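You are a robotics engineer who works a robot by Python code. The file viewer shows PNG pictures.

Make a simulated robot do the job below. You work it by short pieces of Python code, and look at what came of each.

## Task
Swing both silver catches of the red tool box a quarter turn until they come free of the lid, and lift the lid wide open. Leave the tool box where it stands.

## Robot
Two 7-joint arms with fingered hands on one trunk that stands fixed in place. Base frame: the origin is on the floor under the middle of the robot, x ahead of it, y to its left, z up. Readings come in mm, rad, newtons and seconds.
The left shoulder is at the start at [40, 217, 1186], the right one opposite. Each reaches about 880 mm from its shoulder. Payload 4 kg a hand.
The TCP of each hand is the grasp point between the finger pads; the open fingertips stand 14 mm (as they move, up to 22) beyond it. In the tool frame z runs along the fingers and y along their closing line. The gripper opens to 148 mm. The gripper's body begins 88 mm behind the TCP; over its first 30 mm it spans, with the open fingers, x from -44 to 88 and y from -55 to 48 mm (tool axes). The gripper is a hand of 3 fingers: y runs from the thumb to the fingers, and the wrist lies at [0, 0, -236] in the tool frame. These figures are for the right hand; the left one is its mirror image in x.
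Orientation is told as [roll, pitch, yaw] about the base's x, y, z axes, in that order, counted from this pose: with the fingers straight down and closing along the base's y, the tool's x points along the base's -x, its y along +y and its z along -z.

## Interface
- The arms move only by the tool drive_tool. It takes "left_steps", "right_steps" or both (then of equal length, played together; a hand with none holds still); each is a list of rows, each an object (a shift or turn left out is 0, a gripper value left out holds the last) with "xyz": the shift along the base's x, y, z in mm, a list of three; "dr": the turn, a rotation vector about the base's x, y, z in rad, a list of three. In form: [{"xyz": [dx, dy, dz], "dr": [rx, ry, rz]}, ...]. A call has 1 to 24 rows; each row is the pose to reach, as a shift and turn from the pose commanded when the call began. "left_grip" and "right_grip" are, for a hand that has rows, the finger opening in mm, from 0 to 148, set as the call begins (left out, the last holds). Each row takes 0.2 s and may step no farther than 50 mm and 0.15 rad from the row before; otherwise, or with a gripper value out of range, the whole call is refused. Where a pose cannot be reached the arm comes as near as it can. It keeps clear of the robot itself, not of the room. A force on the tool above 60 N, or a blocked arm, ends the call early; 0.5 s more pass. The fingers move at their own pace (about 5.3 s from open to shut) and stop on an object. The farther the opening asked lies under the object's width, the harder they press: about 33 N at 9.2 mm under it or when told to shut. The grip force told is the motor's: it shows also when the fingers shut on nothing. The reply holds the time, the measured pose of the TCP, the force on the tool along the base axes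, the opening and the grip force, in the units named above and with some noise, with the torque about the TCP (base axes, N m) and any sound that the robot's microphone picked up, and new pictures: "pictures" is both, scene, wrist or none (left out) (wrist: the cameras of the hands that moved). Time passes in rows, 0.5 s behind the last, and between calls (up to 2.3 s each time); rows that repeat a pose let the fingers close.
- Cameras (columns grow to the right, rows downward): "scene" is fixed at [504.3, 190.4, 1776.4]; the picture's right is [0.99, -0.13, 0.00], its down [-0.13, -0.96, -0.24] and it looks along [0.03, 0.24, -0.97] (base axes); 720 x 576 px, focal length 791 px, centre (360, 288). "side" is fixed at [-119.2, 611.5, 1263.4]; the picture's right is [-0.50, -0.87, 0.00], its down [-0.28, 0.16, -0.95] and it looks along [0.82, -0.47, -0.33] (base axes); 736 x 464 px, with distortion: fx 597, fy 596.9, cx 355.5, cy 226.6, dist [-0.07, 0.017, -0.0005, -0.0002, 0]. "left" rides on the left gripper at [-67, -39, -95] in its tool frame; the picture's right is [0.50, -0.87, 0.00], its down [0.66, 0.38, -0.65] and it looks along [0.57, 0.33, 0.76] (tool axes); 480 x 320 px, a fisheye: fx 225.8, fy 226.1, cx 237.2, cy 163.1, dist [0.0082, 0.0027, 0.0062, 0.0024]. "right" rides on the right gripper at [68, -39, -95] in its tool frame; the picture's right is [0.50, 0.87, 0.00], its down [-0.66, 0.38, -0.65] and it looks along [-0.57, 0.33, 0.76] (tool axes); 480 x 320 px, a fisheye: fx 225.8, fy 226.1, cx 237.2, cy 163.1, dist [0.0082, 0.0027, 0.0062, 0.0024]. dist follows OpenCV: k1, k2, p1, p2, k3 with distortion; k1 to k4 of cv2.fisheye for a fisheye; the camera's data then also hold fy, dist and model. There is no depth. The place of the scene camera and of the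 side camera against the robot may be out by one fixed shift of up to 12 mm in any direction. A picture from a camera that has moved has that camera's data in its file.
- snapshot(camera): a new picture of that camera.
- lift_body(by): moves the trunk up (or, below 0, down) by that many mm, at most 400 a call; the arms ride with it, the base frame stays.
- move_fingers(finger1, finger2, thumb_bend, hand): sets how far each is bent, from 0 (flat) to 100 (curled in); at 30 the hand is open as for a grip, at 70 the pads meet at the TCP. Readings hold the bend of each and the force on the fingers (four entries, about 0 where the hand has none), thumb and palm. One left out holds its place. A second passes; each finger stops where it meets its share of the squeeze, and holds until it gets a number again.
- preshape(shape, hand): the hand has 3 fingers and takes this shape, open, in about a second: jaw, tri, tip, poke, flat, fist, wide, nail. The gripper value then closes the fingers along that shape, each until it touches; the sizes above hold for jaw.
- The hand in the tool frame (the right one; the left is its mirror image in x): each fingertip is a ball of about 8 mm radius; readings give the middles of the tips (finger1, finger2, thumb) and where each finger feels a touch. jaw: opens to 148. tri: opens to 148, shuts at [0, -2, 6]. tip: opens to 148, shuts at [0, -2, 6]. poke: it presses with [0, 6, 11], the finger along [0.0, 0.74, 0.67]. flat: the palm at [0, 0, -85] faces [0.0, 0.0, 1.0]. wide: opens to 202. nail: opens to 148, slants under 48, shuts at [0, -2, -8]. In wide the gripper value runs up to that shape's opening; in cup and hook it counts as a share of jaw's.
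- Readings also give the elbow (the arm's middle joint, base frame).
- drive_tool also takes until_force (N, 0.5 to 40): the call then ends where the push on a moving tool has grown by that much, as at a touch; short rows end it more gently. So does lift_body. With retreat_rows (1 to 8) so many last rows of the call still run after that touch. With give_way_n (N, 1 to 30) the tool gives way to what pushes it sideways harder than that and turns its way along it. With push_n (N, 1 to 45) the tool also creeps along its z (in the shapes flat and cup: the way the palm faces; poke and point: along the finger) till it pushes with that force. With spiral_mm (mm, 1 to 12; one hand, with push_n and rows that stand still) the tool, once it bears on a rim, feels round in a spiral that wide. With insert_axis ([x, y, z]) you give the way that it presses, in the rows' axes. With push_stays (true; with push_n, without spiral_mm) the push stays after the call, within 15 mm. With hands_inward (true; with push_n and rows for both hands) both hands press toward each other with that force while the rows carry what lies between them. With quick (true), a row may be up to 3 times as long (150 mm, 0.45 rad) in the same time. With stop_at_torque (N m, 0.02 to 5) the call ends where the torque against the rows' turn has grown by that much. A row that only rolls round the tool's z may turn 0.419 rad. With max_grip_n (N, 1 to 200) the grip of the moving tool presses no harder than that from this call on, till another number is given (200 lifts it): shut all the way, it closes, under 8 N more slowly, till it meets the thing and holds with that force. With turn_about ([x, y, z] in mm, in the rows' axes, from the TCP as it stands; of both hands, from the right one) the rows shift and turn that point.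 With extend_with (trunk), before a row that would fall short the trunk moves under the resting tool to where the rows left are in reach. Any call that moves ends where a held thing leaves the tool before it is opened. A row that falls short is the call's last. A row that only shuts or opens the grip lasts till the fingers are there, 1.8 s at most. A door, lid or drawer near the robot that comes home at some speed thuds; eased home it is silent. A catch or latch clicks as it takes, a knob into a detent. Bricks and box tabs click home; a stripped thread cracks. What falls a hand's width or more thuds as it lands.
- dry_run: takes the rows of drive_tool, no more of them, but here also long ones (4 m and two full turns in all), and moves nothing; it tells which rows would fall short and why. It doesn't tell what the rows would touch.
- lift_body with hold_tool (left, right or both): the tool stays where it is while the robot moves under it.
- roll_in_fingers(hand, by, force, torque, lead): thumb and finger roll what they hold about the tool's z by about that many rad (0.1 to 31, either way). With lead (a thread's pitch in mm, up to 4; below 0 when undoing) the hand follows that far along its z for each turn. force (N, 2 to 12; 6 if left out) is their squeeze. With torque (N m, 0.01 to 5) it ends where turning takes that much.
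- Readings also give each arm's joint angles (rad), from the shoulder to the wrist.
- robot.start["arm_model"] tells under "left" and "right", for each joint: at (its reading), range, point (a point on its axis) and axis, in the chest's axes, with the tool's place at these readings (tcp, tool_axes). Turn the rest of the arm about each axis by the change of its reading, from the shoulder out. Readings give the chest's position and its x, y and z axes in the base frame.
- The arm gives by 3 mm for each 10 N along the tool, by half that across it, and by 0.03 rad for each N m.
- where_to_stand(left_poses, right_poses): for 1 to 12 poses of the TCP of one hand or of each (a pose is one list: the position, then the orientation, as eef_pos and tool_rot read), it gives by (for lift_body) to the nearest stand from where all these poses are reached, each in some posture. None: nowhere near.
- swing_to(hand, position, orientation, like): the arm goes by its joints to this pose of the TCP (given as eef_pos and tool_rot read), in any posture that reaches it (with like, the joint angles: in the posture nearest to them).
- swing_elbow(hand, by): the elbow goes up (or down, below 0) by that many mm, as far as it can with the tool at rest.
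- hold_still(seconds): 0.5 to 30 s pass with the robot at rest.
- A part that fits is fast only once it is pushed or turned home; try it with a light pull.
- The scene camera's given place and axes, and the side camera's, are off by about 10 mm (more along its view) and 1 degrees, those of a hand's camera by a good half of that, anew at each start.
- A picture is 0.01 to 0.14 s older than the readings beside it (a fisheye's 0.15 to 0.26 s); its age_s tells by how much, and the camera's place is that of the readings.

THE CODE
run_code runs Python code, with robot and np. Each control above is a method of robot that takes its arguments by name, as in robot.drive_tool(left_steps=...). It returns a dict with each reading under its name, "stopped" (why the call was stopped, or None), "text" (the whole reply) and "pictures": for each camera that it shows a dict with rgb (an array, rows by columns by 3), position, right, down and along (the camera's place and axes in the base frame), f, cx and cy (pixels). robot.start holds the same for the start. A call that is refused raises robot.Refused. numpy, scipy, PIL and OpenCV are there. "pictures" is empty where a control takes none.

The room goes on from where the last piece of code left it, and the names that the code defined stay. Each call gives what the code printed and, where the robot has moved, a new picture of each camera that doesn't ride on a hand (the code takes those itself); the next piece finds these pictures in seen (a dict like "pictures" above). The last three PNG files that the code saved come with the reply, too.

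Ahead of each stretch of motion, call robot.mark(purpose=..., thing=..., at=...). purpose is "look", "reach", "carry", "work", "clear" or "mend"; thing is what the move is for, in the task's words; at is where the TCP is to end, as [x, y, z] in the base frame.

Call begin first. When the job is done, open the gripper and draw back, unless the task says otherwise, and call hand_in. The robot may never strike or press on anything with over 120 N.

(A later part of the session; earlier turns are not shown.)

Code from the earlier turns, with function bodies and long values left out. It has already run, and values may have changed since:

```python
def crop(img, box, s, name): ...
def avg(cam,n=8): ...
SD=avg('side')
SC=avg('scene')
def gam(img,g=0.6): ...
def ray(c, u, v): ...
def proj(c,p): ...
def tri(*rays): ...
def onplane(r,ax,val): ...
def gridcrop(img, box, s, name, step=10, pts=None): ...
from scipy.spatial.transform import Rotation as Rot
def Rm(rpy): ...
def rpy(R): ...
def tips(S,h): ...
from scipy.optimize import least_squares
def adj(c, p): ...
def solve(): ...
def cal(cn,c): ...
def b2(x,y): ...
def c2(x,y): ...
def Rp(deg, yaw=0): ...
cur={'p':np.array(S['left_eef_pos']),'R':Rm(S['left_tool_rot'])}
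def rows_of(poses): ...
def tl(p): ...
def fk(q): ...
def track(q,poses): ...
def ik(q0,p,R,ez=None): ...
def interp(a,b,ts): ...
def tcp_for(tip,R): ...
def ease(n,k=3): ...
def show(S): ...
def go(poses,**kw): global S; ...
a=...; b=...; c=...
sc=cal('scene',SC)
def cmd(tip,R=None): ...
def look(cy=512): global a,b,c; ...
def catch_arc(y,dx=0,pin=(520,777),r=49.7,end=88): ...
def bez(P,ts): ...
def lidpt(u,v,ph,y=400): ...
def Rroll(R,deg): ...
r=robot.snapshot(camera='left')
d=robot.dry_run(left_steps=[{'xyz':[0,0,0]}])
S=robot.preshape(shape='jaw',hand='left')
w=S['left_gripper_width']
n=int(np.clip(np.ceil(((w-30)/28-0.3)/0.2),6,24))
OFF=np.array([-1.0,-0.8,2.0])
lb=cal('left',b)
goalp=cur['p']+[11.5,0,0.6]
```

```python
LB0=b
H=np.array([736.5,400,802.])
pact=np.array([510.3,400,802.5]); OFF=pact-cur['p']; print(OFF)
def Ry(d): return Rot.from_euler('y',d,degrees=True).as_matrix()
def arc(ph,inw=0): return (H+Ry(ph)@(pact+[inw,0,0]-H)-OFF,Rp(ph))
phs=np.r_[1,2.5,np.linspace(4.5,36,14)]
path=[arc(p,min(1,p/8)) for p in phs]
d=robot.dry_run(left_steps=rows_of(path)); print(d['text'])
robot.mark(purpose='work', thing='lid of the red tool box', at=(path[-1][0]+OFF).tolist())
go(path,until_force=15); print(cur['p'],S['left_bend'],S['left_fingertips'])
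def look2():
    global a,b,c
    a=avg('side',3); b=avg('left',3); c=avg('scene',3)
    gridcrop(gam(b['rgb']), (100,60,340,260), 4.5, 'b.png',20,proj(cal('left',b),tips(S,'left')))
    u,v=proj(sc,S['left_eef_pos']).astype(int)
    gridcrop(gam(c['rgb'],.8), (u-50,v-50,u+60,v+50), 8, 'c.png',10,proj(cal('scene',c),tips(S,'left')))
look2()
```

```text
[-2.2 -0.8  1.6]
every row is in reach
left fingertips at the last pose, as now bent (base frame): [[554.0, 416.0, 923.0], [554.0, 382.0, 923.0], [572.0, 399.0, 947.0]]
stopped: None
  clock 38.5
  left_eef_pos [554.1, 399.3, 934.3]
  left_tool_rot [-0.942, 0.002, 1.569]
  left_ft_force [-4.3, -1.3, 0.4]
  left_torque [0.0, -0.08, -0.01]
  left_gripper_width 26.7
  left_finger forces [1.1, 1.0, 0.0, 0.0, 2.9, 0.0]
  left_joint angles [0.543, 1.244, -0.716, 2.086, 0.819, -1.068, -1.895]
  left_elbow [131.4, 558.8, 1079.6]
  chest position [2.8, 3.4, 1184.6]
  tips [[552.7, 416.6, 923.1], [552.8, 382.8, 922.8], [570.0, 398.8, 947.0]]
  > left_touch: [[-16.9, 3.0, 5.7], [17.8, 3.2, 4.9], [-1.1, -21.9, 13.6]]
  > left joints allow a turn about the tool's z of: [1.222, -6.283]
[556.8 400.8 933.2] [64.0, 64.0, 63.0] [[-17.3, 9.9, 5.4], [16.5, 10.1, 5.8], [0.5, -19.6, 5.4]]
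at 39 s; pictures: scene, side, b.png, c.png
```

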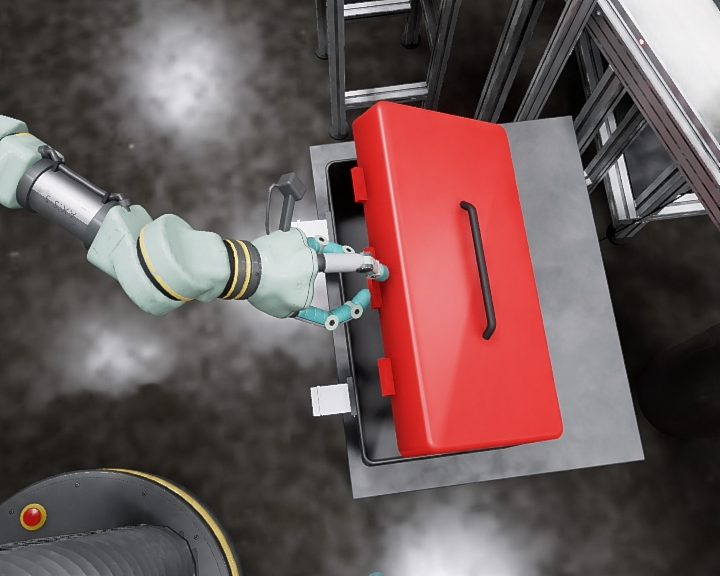

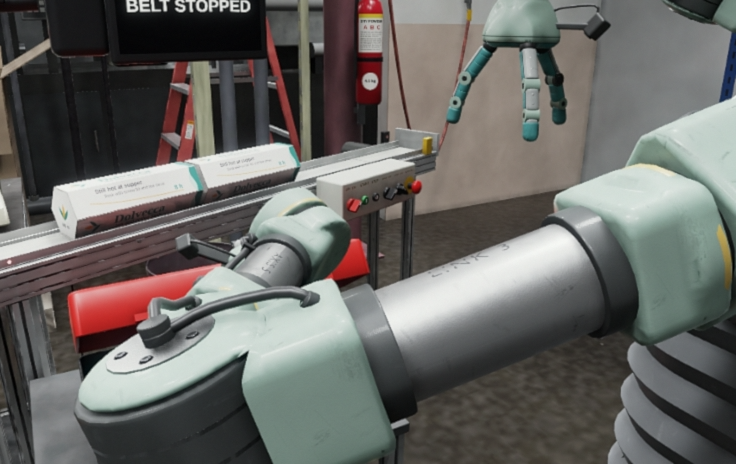

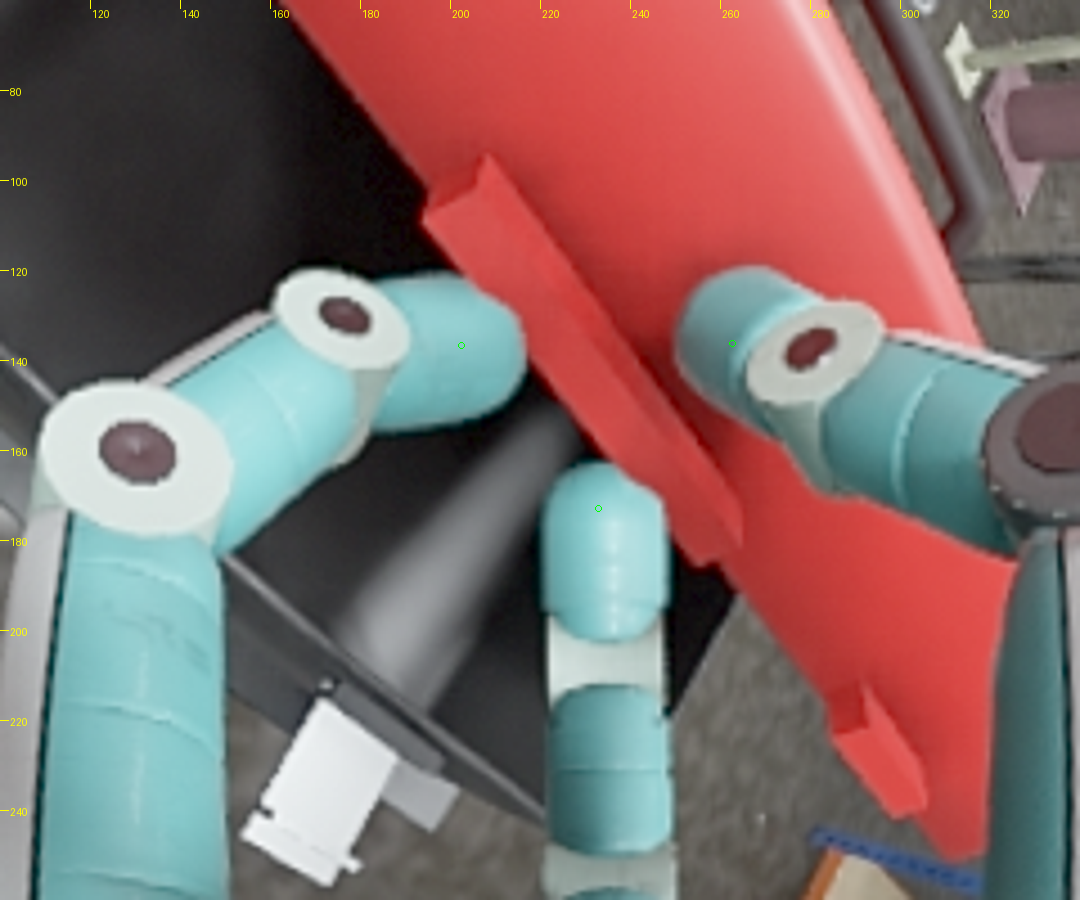

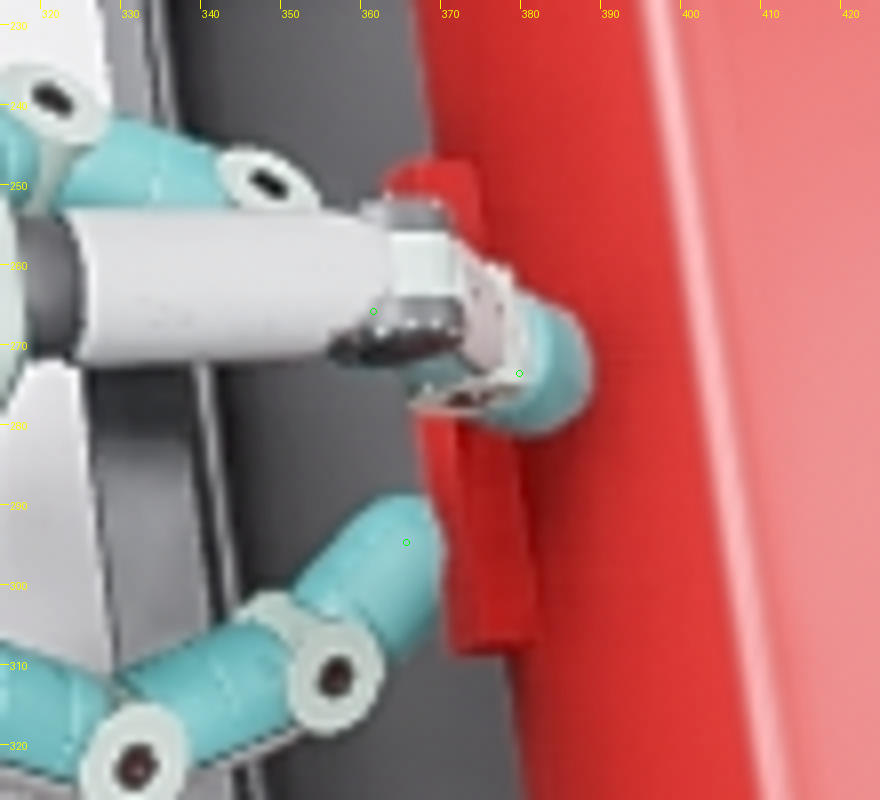

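```python
gridcrop(gam(c['rgb'],.8), (340,90,580,290), 5, 'a.png',10)
gridcrop(gam(c['rgb'],.8), (340,280,580,480), 5, 'b.png',10)
l0=cal('left',LB0); l2=cal('left',b); C36=c
f0=[((215,92.5),434.7),((205,102),434.7),((217.7,86.7),434.7),((275,176),364.9),((265,181.3),364.9),((313,236.5),267.6)]
f1=[(204,101.5),(193.5,109.5),(208.3,94),(265,181.5),(255.3,186.3),(306,239)]
P0=[onplane(ray(l0,*p),1,y) for p,y in f0]; P1=[onplane(ray(l2,*q),1,y) for (p,y),q in zip(f0,f1)]
for p,q in zip(P0,P1): print(p,q,np.hypot(*(p-H)[[0,2]]).round(1),np.hypot(*(q-H)[[0,2]]).round(1))
print(l0['position'],l2['position'])
```

```text
[519.5 434.7 812.4] [559.9 434.7 935. ] 217.2 221.0
[514.2 434.7 806.7] [554.3 434.7 931.2] 222.4 223.4
[526.3 434.7 813.5] [567.  434.7 932.2] 210.5 213.7
[517.8 364.9 814.3] [561.1 364.9 934.8] 219.0 220.1
[516.8 364.9 806.6] [556.1 364.9 929.2] 219.7 220.7
[517.5 267.6 813.8] [561.1 267.6 934.5] 219.3 219.8
[409.  469.4 844.7] [ 497.   469.9 1028. ]
at 39 s; pictures: a.png, b.png
```

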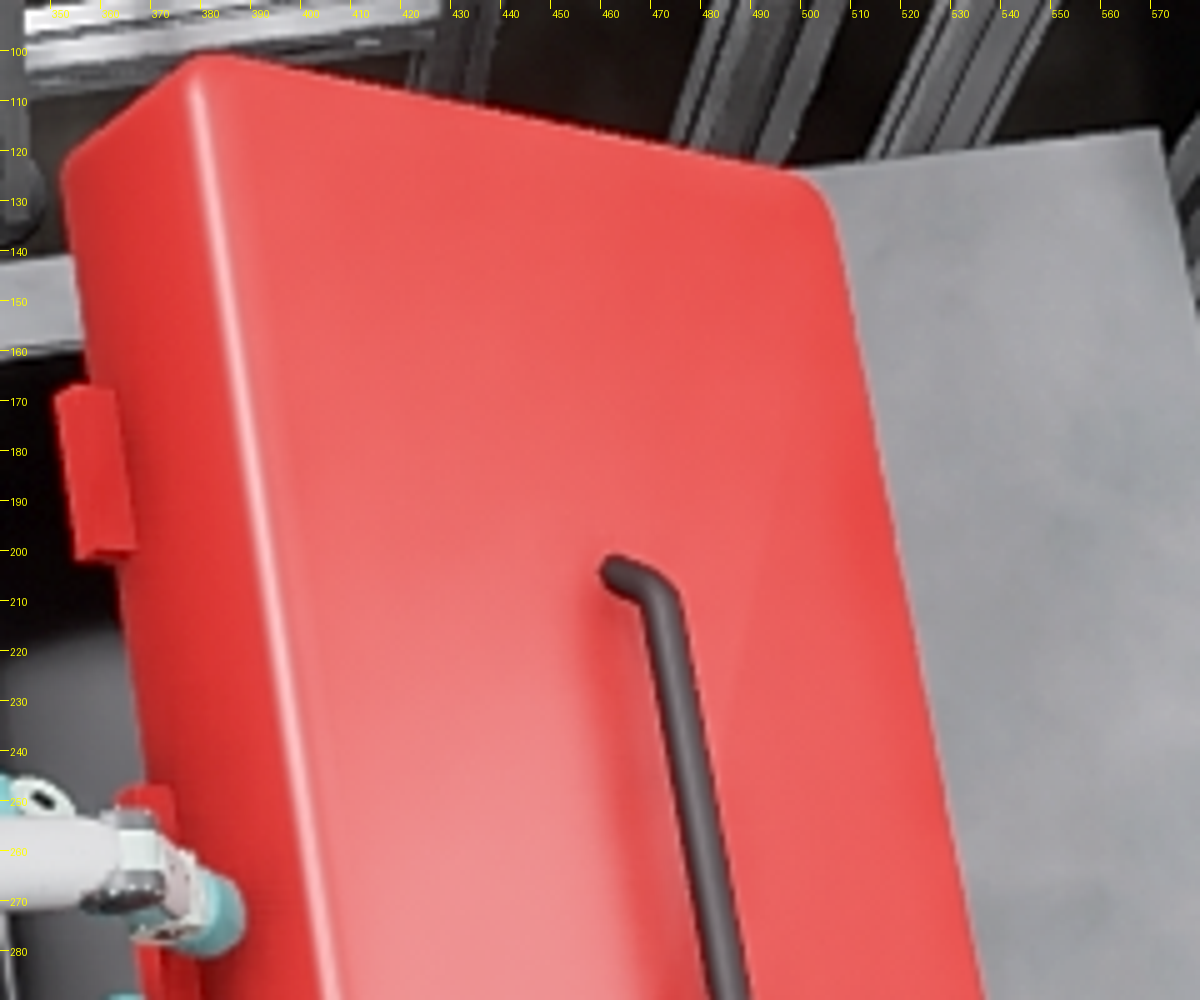

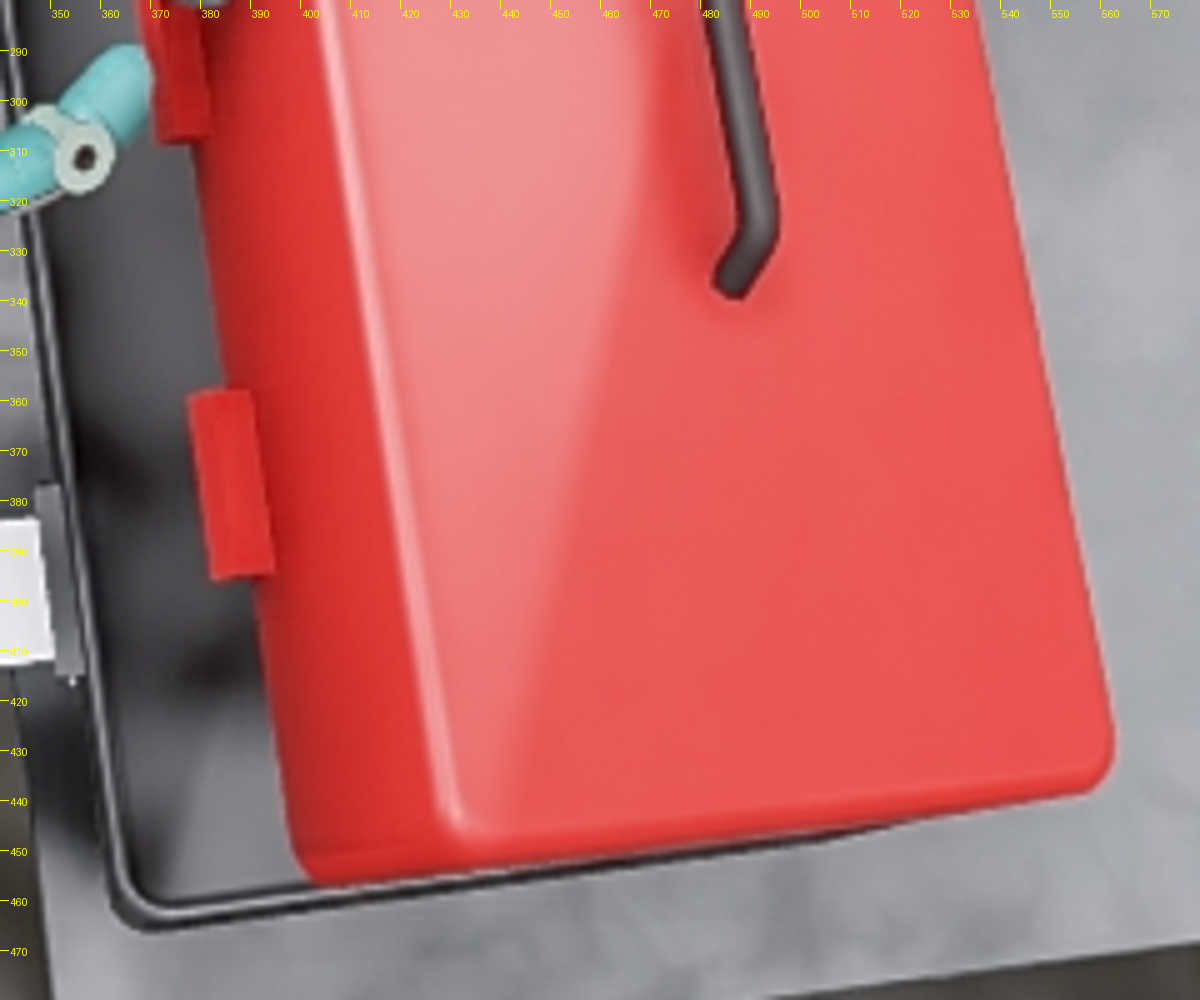

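```python
feat=[(onplane(ray(sc,329,206),2,813),(362.5,167.5)),(onplane(ray(sc,332.7,235.5),2,813),(367,199.5)),
(onplane(ray(sc,351,376.7),2,813),(389.7,357.7)),(onplane(ray(sc,355,409.3),2,813),(394.8,394.3)),
(onplane(ray(sc,416.5,223),2,859.6),(462.7,204.3)),(onplane(ray(sc,436.5,350),2,859.6),(485.7,336.7))]
def res(x):
    Hh=np.array([x[0],0,x[1]]); R=Ry(x[2]); r=[]
    for p,uv in feat: r+=list((proj(sc,Hh+R@(p-Hh))-uv)/0.5)
    for p,q in zip(P0,P1): r+=list((Hh+R@(p-Hh)-q)[[0,2]]/3)
    return r
s=least_squares(res,[736,802,35]); print(s.x,np.sqrt(np.diag(np.linalg.inv(s.jac.T@s.jac))),s.fun)
```

```text
[740.3 803.1  33.9] [3.1 1.4 0.6] [ 0.4 -0.2  0.5  1.2 -0.1  0.1 -0.3  0.2 -0.3 -0.9 -0.4  0.3  0.8 -0.3
  0.1  0.3  0.5 -0.3  0.3  0.6  0.2  0.5  0.1  0.6]
at 39 s; pictures: none, as the robot has not moved
```

```python
H=np.array([740,400,802.7])
OFF=np.array([-2.0,-0.8,1.0])
def lidpose(ps,pitch,ref_lid,ref_tool):
    R=Rp(pitch)
    return (H+Ry(ps)@np.array([ref_lid[0],0,ref_lid[1]])-R@np.array(ref_tool)-OFF,R)
ts=ease(18)
pss=34+46*ts
pit=np.interp(pss,[34,44,62,70,75,80],[36,44,62,68,69.7,70])
path=[lidpose(p,q,(-222.8,-4.2),(0,9.3,6)) for p,q in zip(pss,pit)]
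print(cur['p'],lidpose(34,36,(-222.8,-4.2),(0,9.3,6))[0])
d=robot.dry_run(left_steps=rows_of(path)); print(d['text'])
if d['text'].startswith('every'):
    robot.mark(purpose='work', thing='lid of the red tool box', at=(path[-1][0]+OFF).tolist())
    go(path,left_grip=20); print(cur['p'],S['left_bend'],S['left_fingertips'])
    look2()
```

```text
[556.8 400.8 933.2] [555.6 400.8 933.9]
every row is in reach
left fingertips at the last pose, as now bent (base frame): [[697.0, 416.0, 1023.0], [697.0, 382.0, 1022.0], [725.0, 399.0, 1033.0]]
stopped: None
  clock 43.7
  left_eef_pos [704.7, 398.5, 1030.1]
  left_tool_rot [-0.351, 0.001, 1.572]
  left_ft_force [0.8, -0.4, 0.1]
  left_torque [0.01, -0.01, -0.01]
  left_gripper_width 24.1
  left_finger forces [0.0, 0.1, 0.0, 0.1, 0.0, 0.1]
  left_joint angles [1.456, 0.614, -0.915, 0.878, 1.677, -1.943, -2.381]
  left_elbow [352.3, 406.5, 1169.9]
  chest position [6.1, 1.4, 1186.1]
  tips [[696.7, 415.5, 1020.5], [697.2, 382.0, 1021.2], [724.4, 398.4, 1032.2]]
  > left joints allow a turn about the tool's z of: [0.524, -5.411]
[ 705.9  400.8 1029.2] [64.0, 63.0, 63.0] [[-17.0, 10.8, 6.3], [16.5, 10.1, 5.8], [0.1, -19.2, 4.8]]
at 44 s; pictures: scene, side, b.png, c.png
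```

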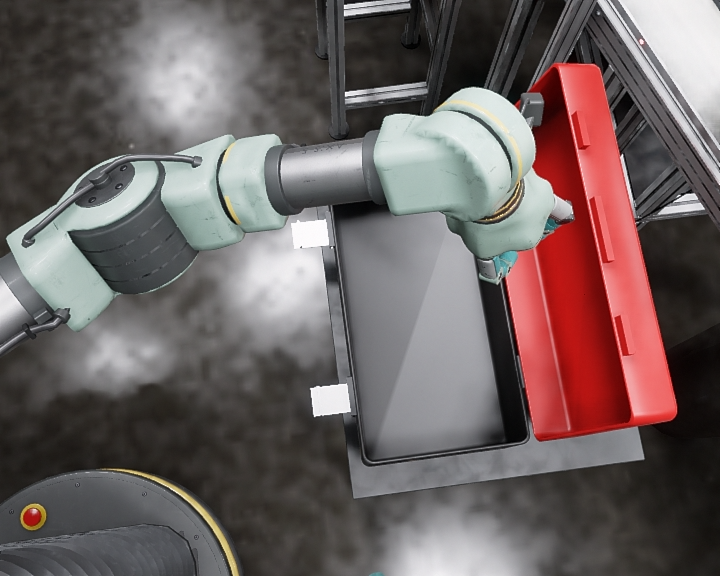

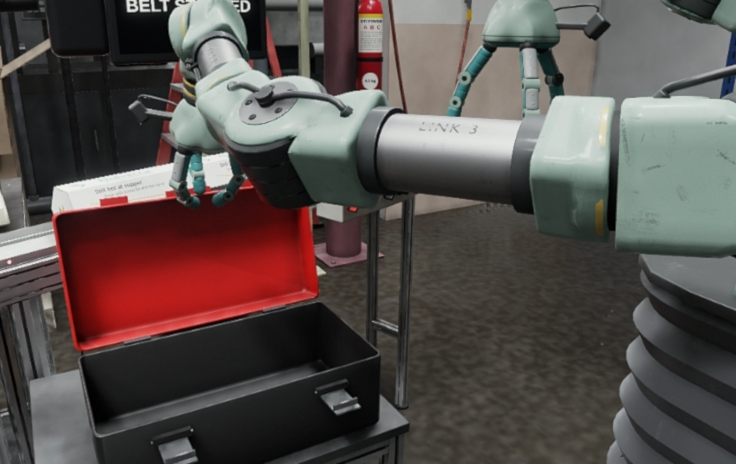

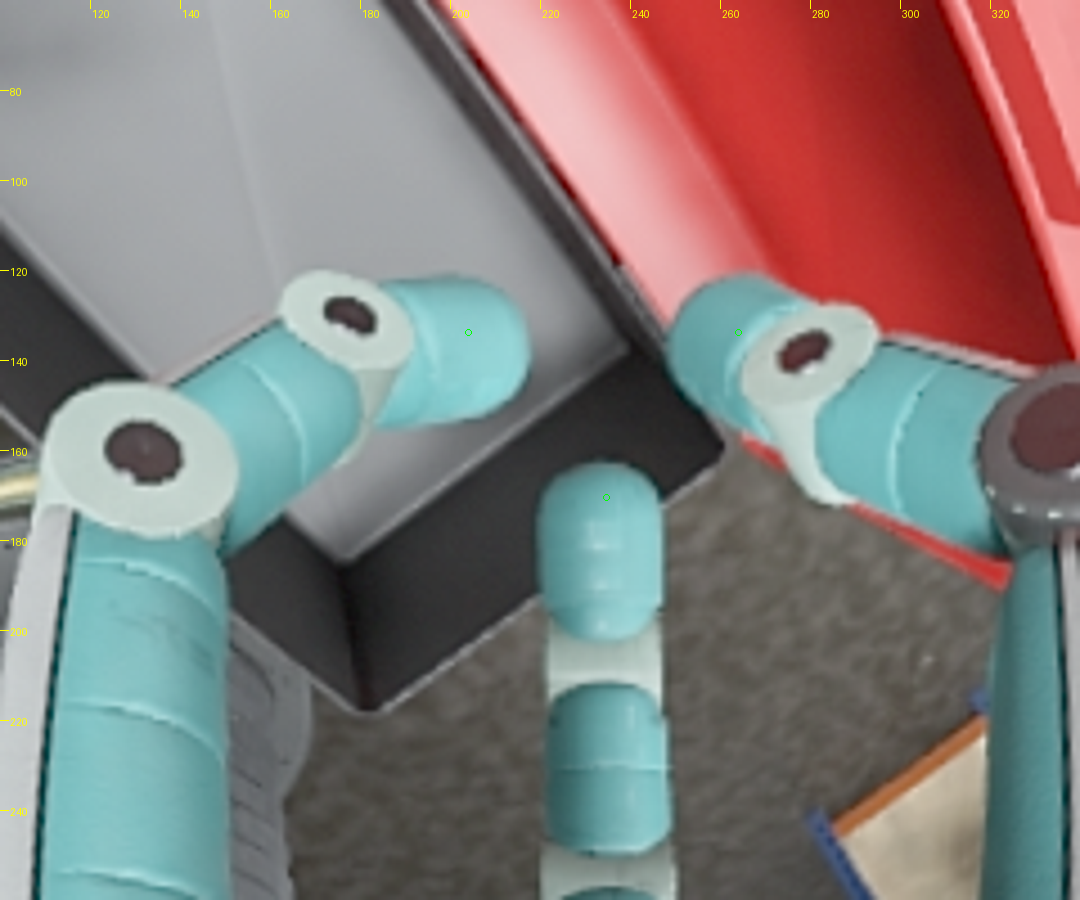

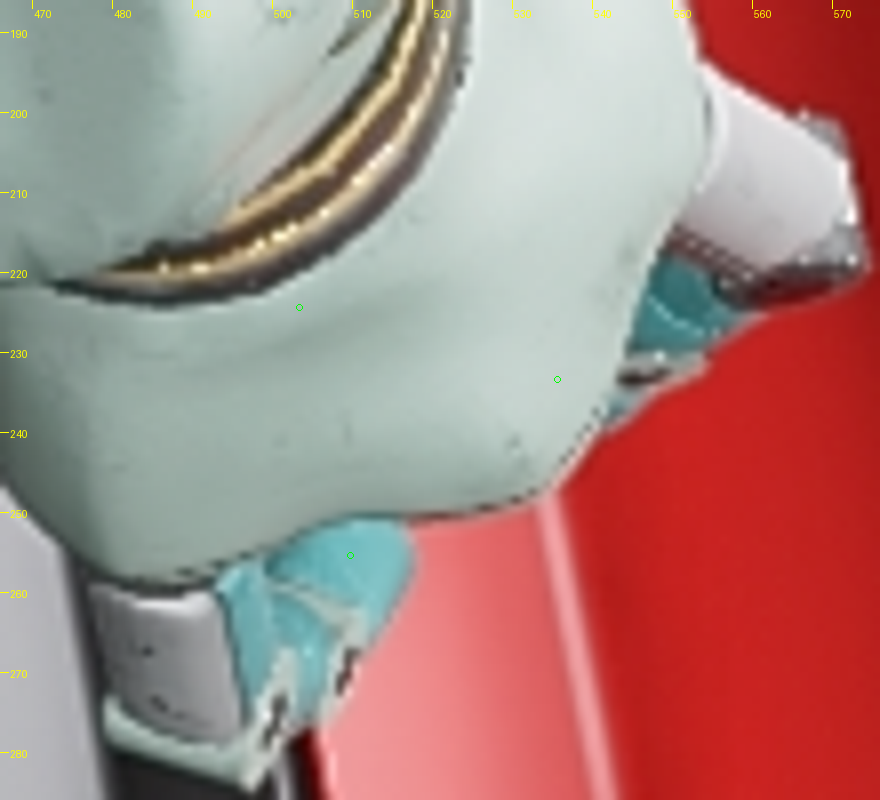

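```python
print(S['text'])
a=avg('side',3); c=avg('scene',3)
for uv,y in (((627.5,354),267.6),((607,261),364.9)):
    p=onplane(ray(sc,*uv),2,1018); print(p)
for ang in (95,100,105,110):
    print(ang,proj(sc,[H+Ry(ang)@np.array([-223.5,y-400,2.5]) for y in (267.6,364.9,531)]).tolist())
mix=np.dstack([SC['rgb'][...,1],c['rgb'][...,1],c['rgb'][...,1]])
gridcrop(gam(mix,.8), (280,330,560,510), 4.5, 'a.png',10)
mix=np.dstack([SD['rgb'][...,1],a['rgb'][...,1],a['rgb'][...,1]])
gridcrop(gam(mix,.6), (20,260,420,464), 3, 'b.png',20)
gridcrop(gam(c['rgb'],.8), (540,170,700,450), 4, 'c.png',10)
```

```text
clock: 43.7
left_eef_pos: [704.7, 398.5, 1030.1]
left_tool_rot: [-0.351, 0.001, 1.572]
left_ft_force: [0.8, -0.4, 0.1]
left_torque: [0.01, -0.01, -0.01]
left_gripper_width: 24.1
left_finger_force: 0.1
left_shape: jaw
left_bend: [64.0, 63.0, 63.0]
left_finger forces: [0.0, 0.1, 0.0, 0.1, 0.0, 0.1]
left_fingertips: [[-17.0, 10.8, 6.3], [16.5, 10.1, 5.8], [0.1, -19.2, 4.8]]
left_joint angles: [1.456, 0.614, -0.915, 0.878, 1.677, -1.943, -2.381]
left_elbow: [352.3, 406.5, 1169.9]
right_eef_pos: [447.8, 62.1, 1149.4]
right_tool_rot: [-0.001, 0.003, 0.0]
right_ft_force: [0.1, 0.5, 0.7]
right_torque: [0.0, -0.01, 0.02]
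right_gripper_width: 147.9
right_finger_force: 0.2
right_shape: jaw
right_bend: [30.0, 30.0, 30.0]
right_finger forces: [0.0, 0.0, 0.0, 0.0, 0.0, 0.1]
right_fingertips: [[70.6, 40.8, 6.3], [-70.7, 40.9, 5.7], [-0.5, -82.0, 6.6]]
right_joint angles: [1.955, 0.049, -1.447, 1.429, -1.977, 2.189, 2.239]
right_elbow: [377.4, -205.2, 1326.9]
left joints allow a turn about the tool's z of: [0.524, -5.411]
trunk travel left (down, up): [-357.0, 149.0]
chest position: [6.1, 1.4, 1186.1]
chest axes: [[1.0, 0.0001, -0.0051], [-0.0001, 1.0, -0.0017], [0.0051, 0.0017, 1.0]]
[ 795.8  268.3 1018. ]
[ 795.3  364.5 1018. ]
95 [[596.3919162571367, 357.92093617790664], [576.8693166219277, 262.68628421802646], [546.0096830233615, 112.1475998069325]]
100 [[614.7444275845955, 355.83325546284726], [594.786118669498, 261.0893251316968], [563.2268665034443, 111.27464888615657]]
105 [[632.0198320781237, 354.0731745749846], [611.7010655810009, 259.9946994053889], [579.5559935441054, 111.1589242673571]]
110 [[648.0051715208001, 352.65806904163594], [627.4068696892555, 259.4073873492026], [594.7989756410188, 111.78801690692131]]
at 44 s; pictures: a.png, b.png, c.png
```

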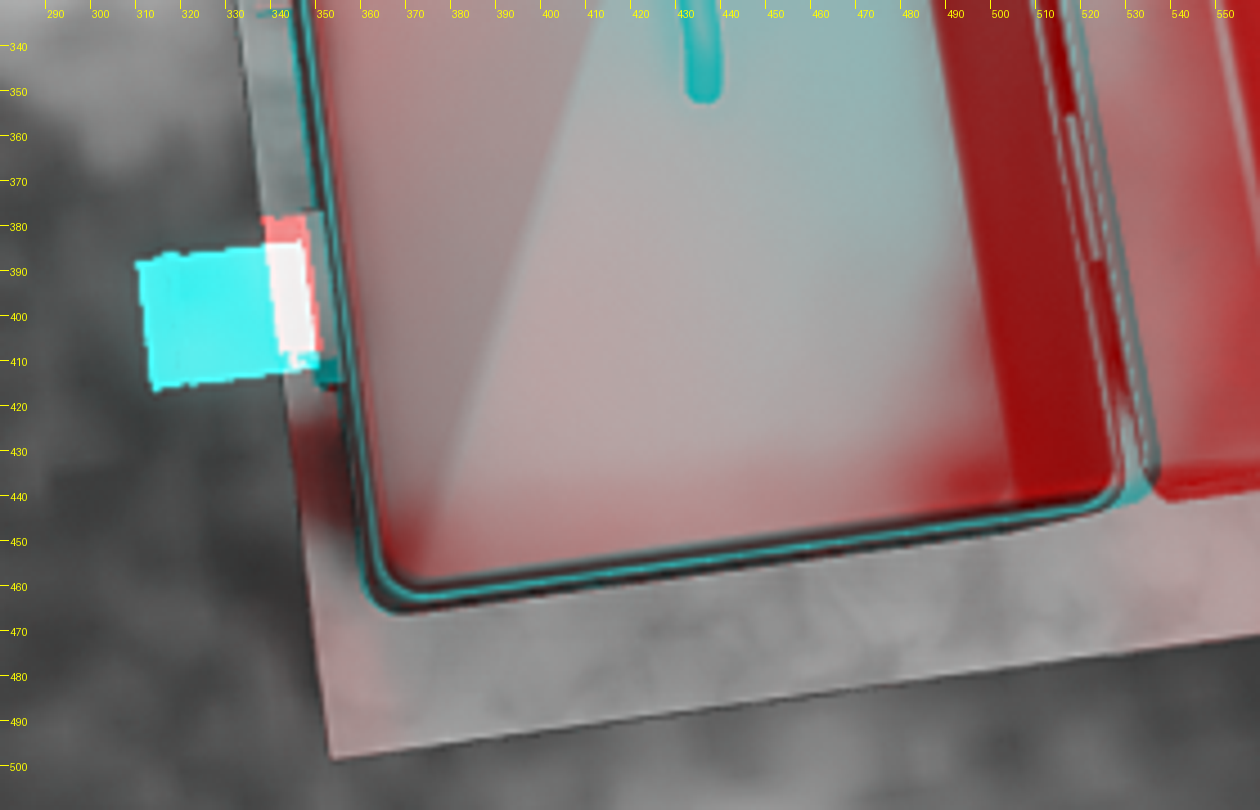

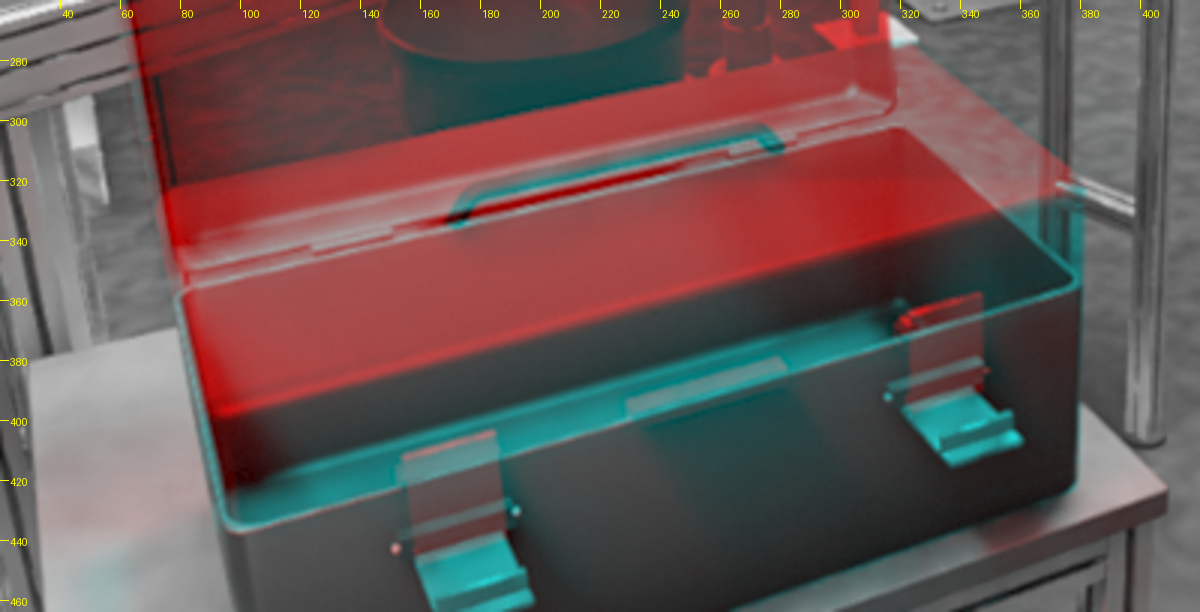

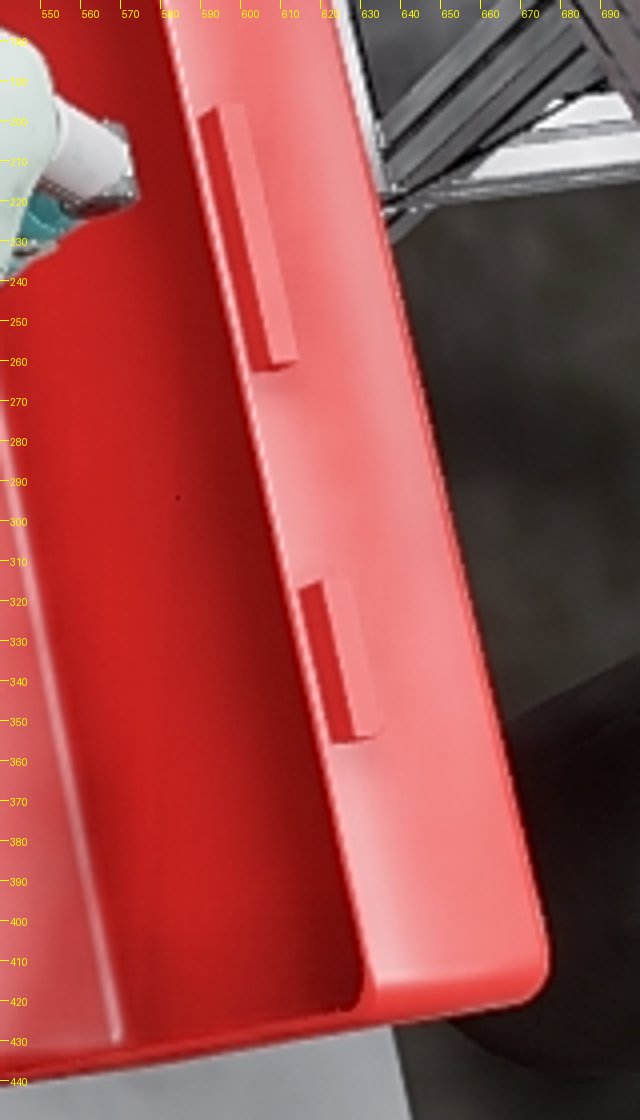

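```python
goal=(np.array([470,460,1090.]),Rp(70))
path=interp((cur['p'],cur['R']),goal,ease(12))
d=robot.dry_run(left_steps=rows_of(path)); print(d['text'])
C80=c
if d['text'].startswith('every'):
    robot.mark(purpose='clear', thing='lid of the red tool box', at=goal[0].tolist())
    go(path,left_grip=148)
    a=avg('side',3); c=avg('scene',3); rr=avg('right',3)
    mix=np.dstack([C80['rgb'][...,0],c['rgb'][...,0],c['rgb'][...,0]])
    gridcrop(mix, (270,40,720,510), 2, 'a.png',20)
    gridcrop(gam(rr['rgb']), (140,60,420,320), 4, 'b.png',20)
```

```text
every row is in reach
left fingertips at the last pose, as now bent (base frame): [[461.0, 476.0, 1083.0], [461.0, 442.0, 1083.0], [489.0, 459.0, 1093.0]]
stopped: None
  clock 47.5
  left_eef_pos [469.7, 457.2, 1091.7]
  left_tool_rot [-0.343, -0.001, 1.571]
  left_ft_force [-0.2, 0.2, 0.6]
  left_torque [0.0, -0.02, 0.0]
  left_gripper_width 148.3
  left_finger forces [0.0, 0.0, 0.0, 0.0, 0.0, 0.0]
  left_joint angles [1.431, 1.3, -0.948, 1.859, 2.255, -2.182, -1.864]
  left_elbow [164.1, 563.1, 1187.6]
  chest position [5.6, 2.4, 1185.3]
  tips [[432.7, 528.1, 1072.0], [432.5, 386.5, 1072.3], [549.0, 457.1, 1113.8]]
  > left joints allow a turn about the tool's z of: [1.571, -5.061]
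at 48 s; pictures: scene, side, a.png, b.png
```

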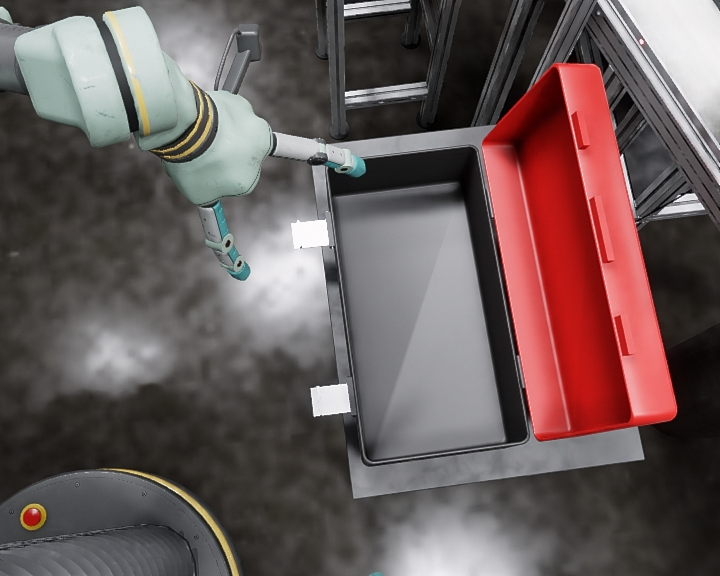

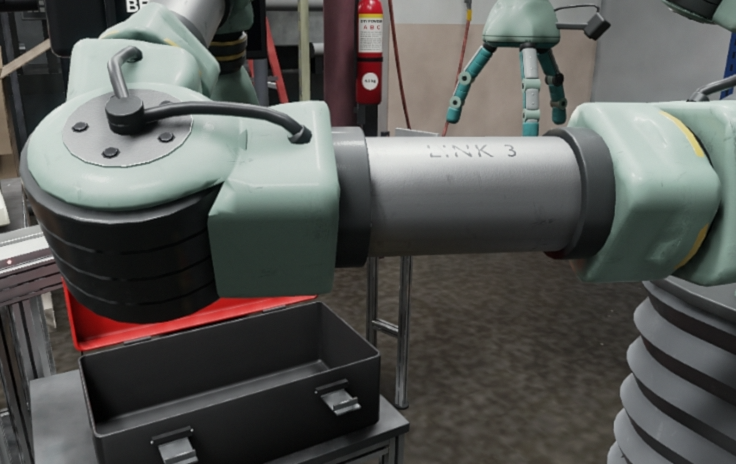

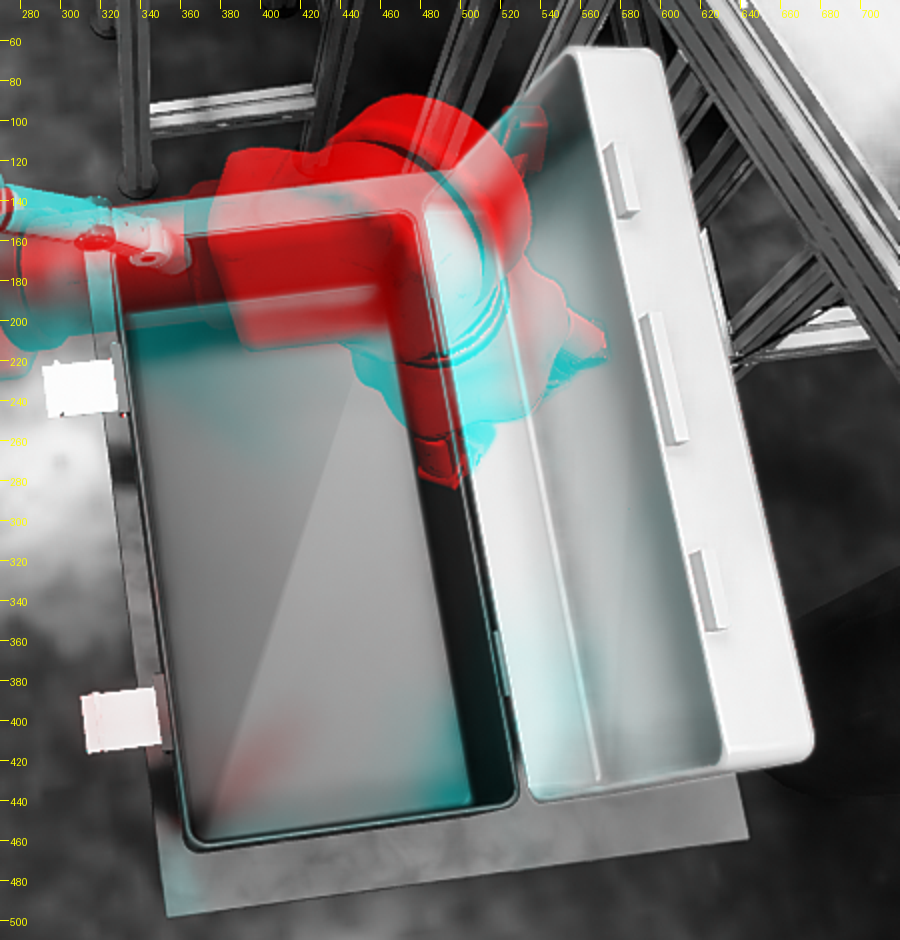

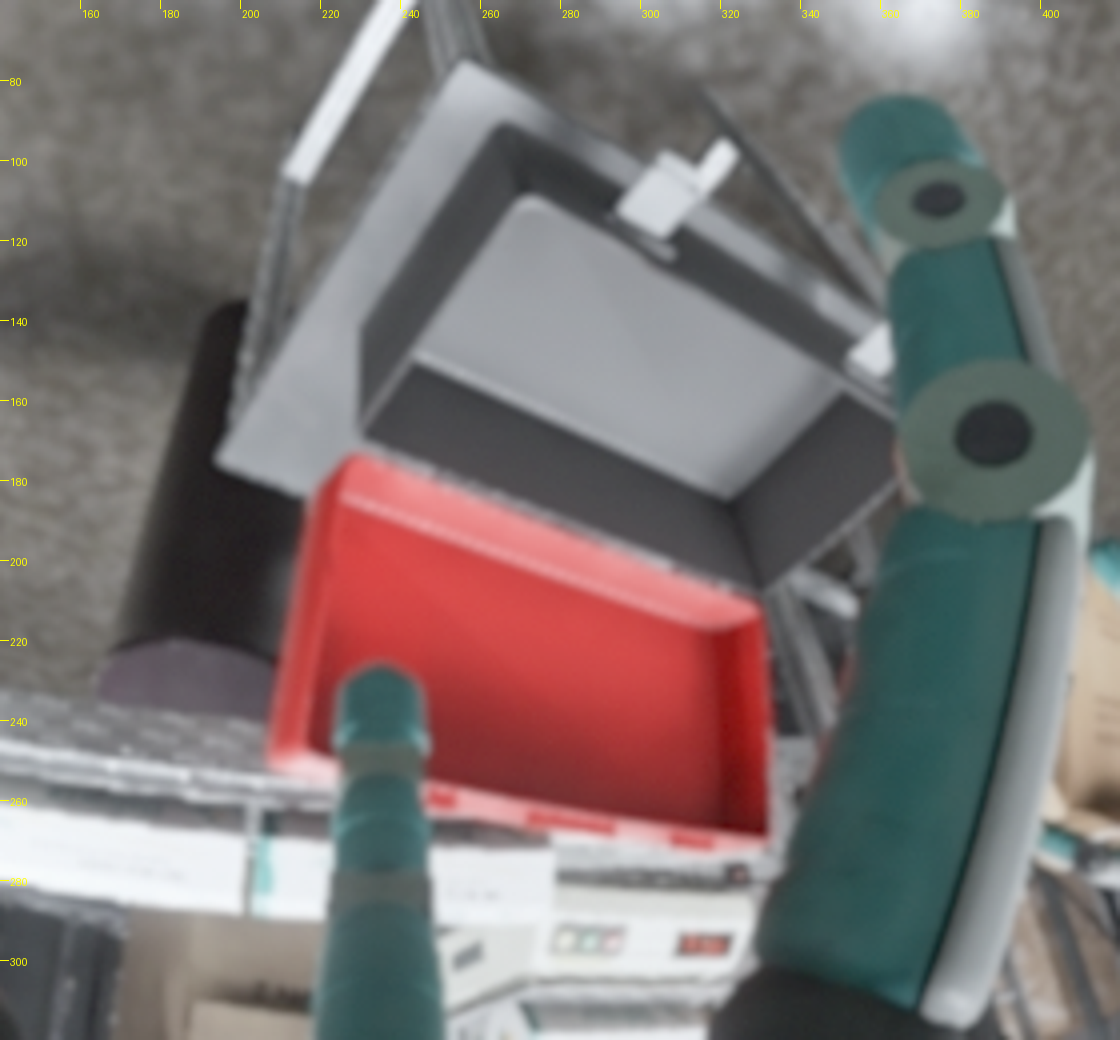

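Request:
hand_in()

```text
Handed in.
```

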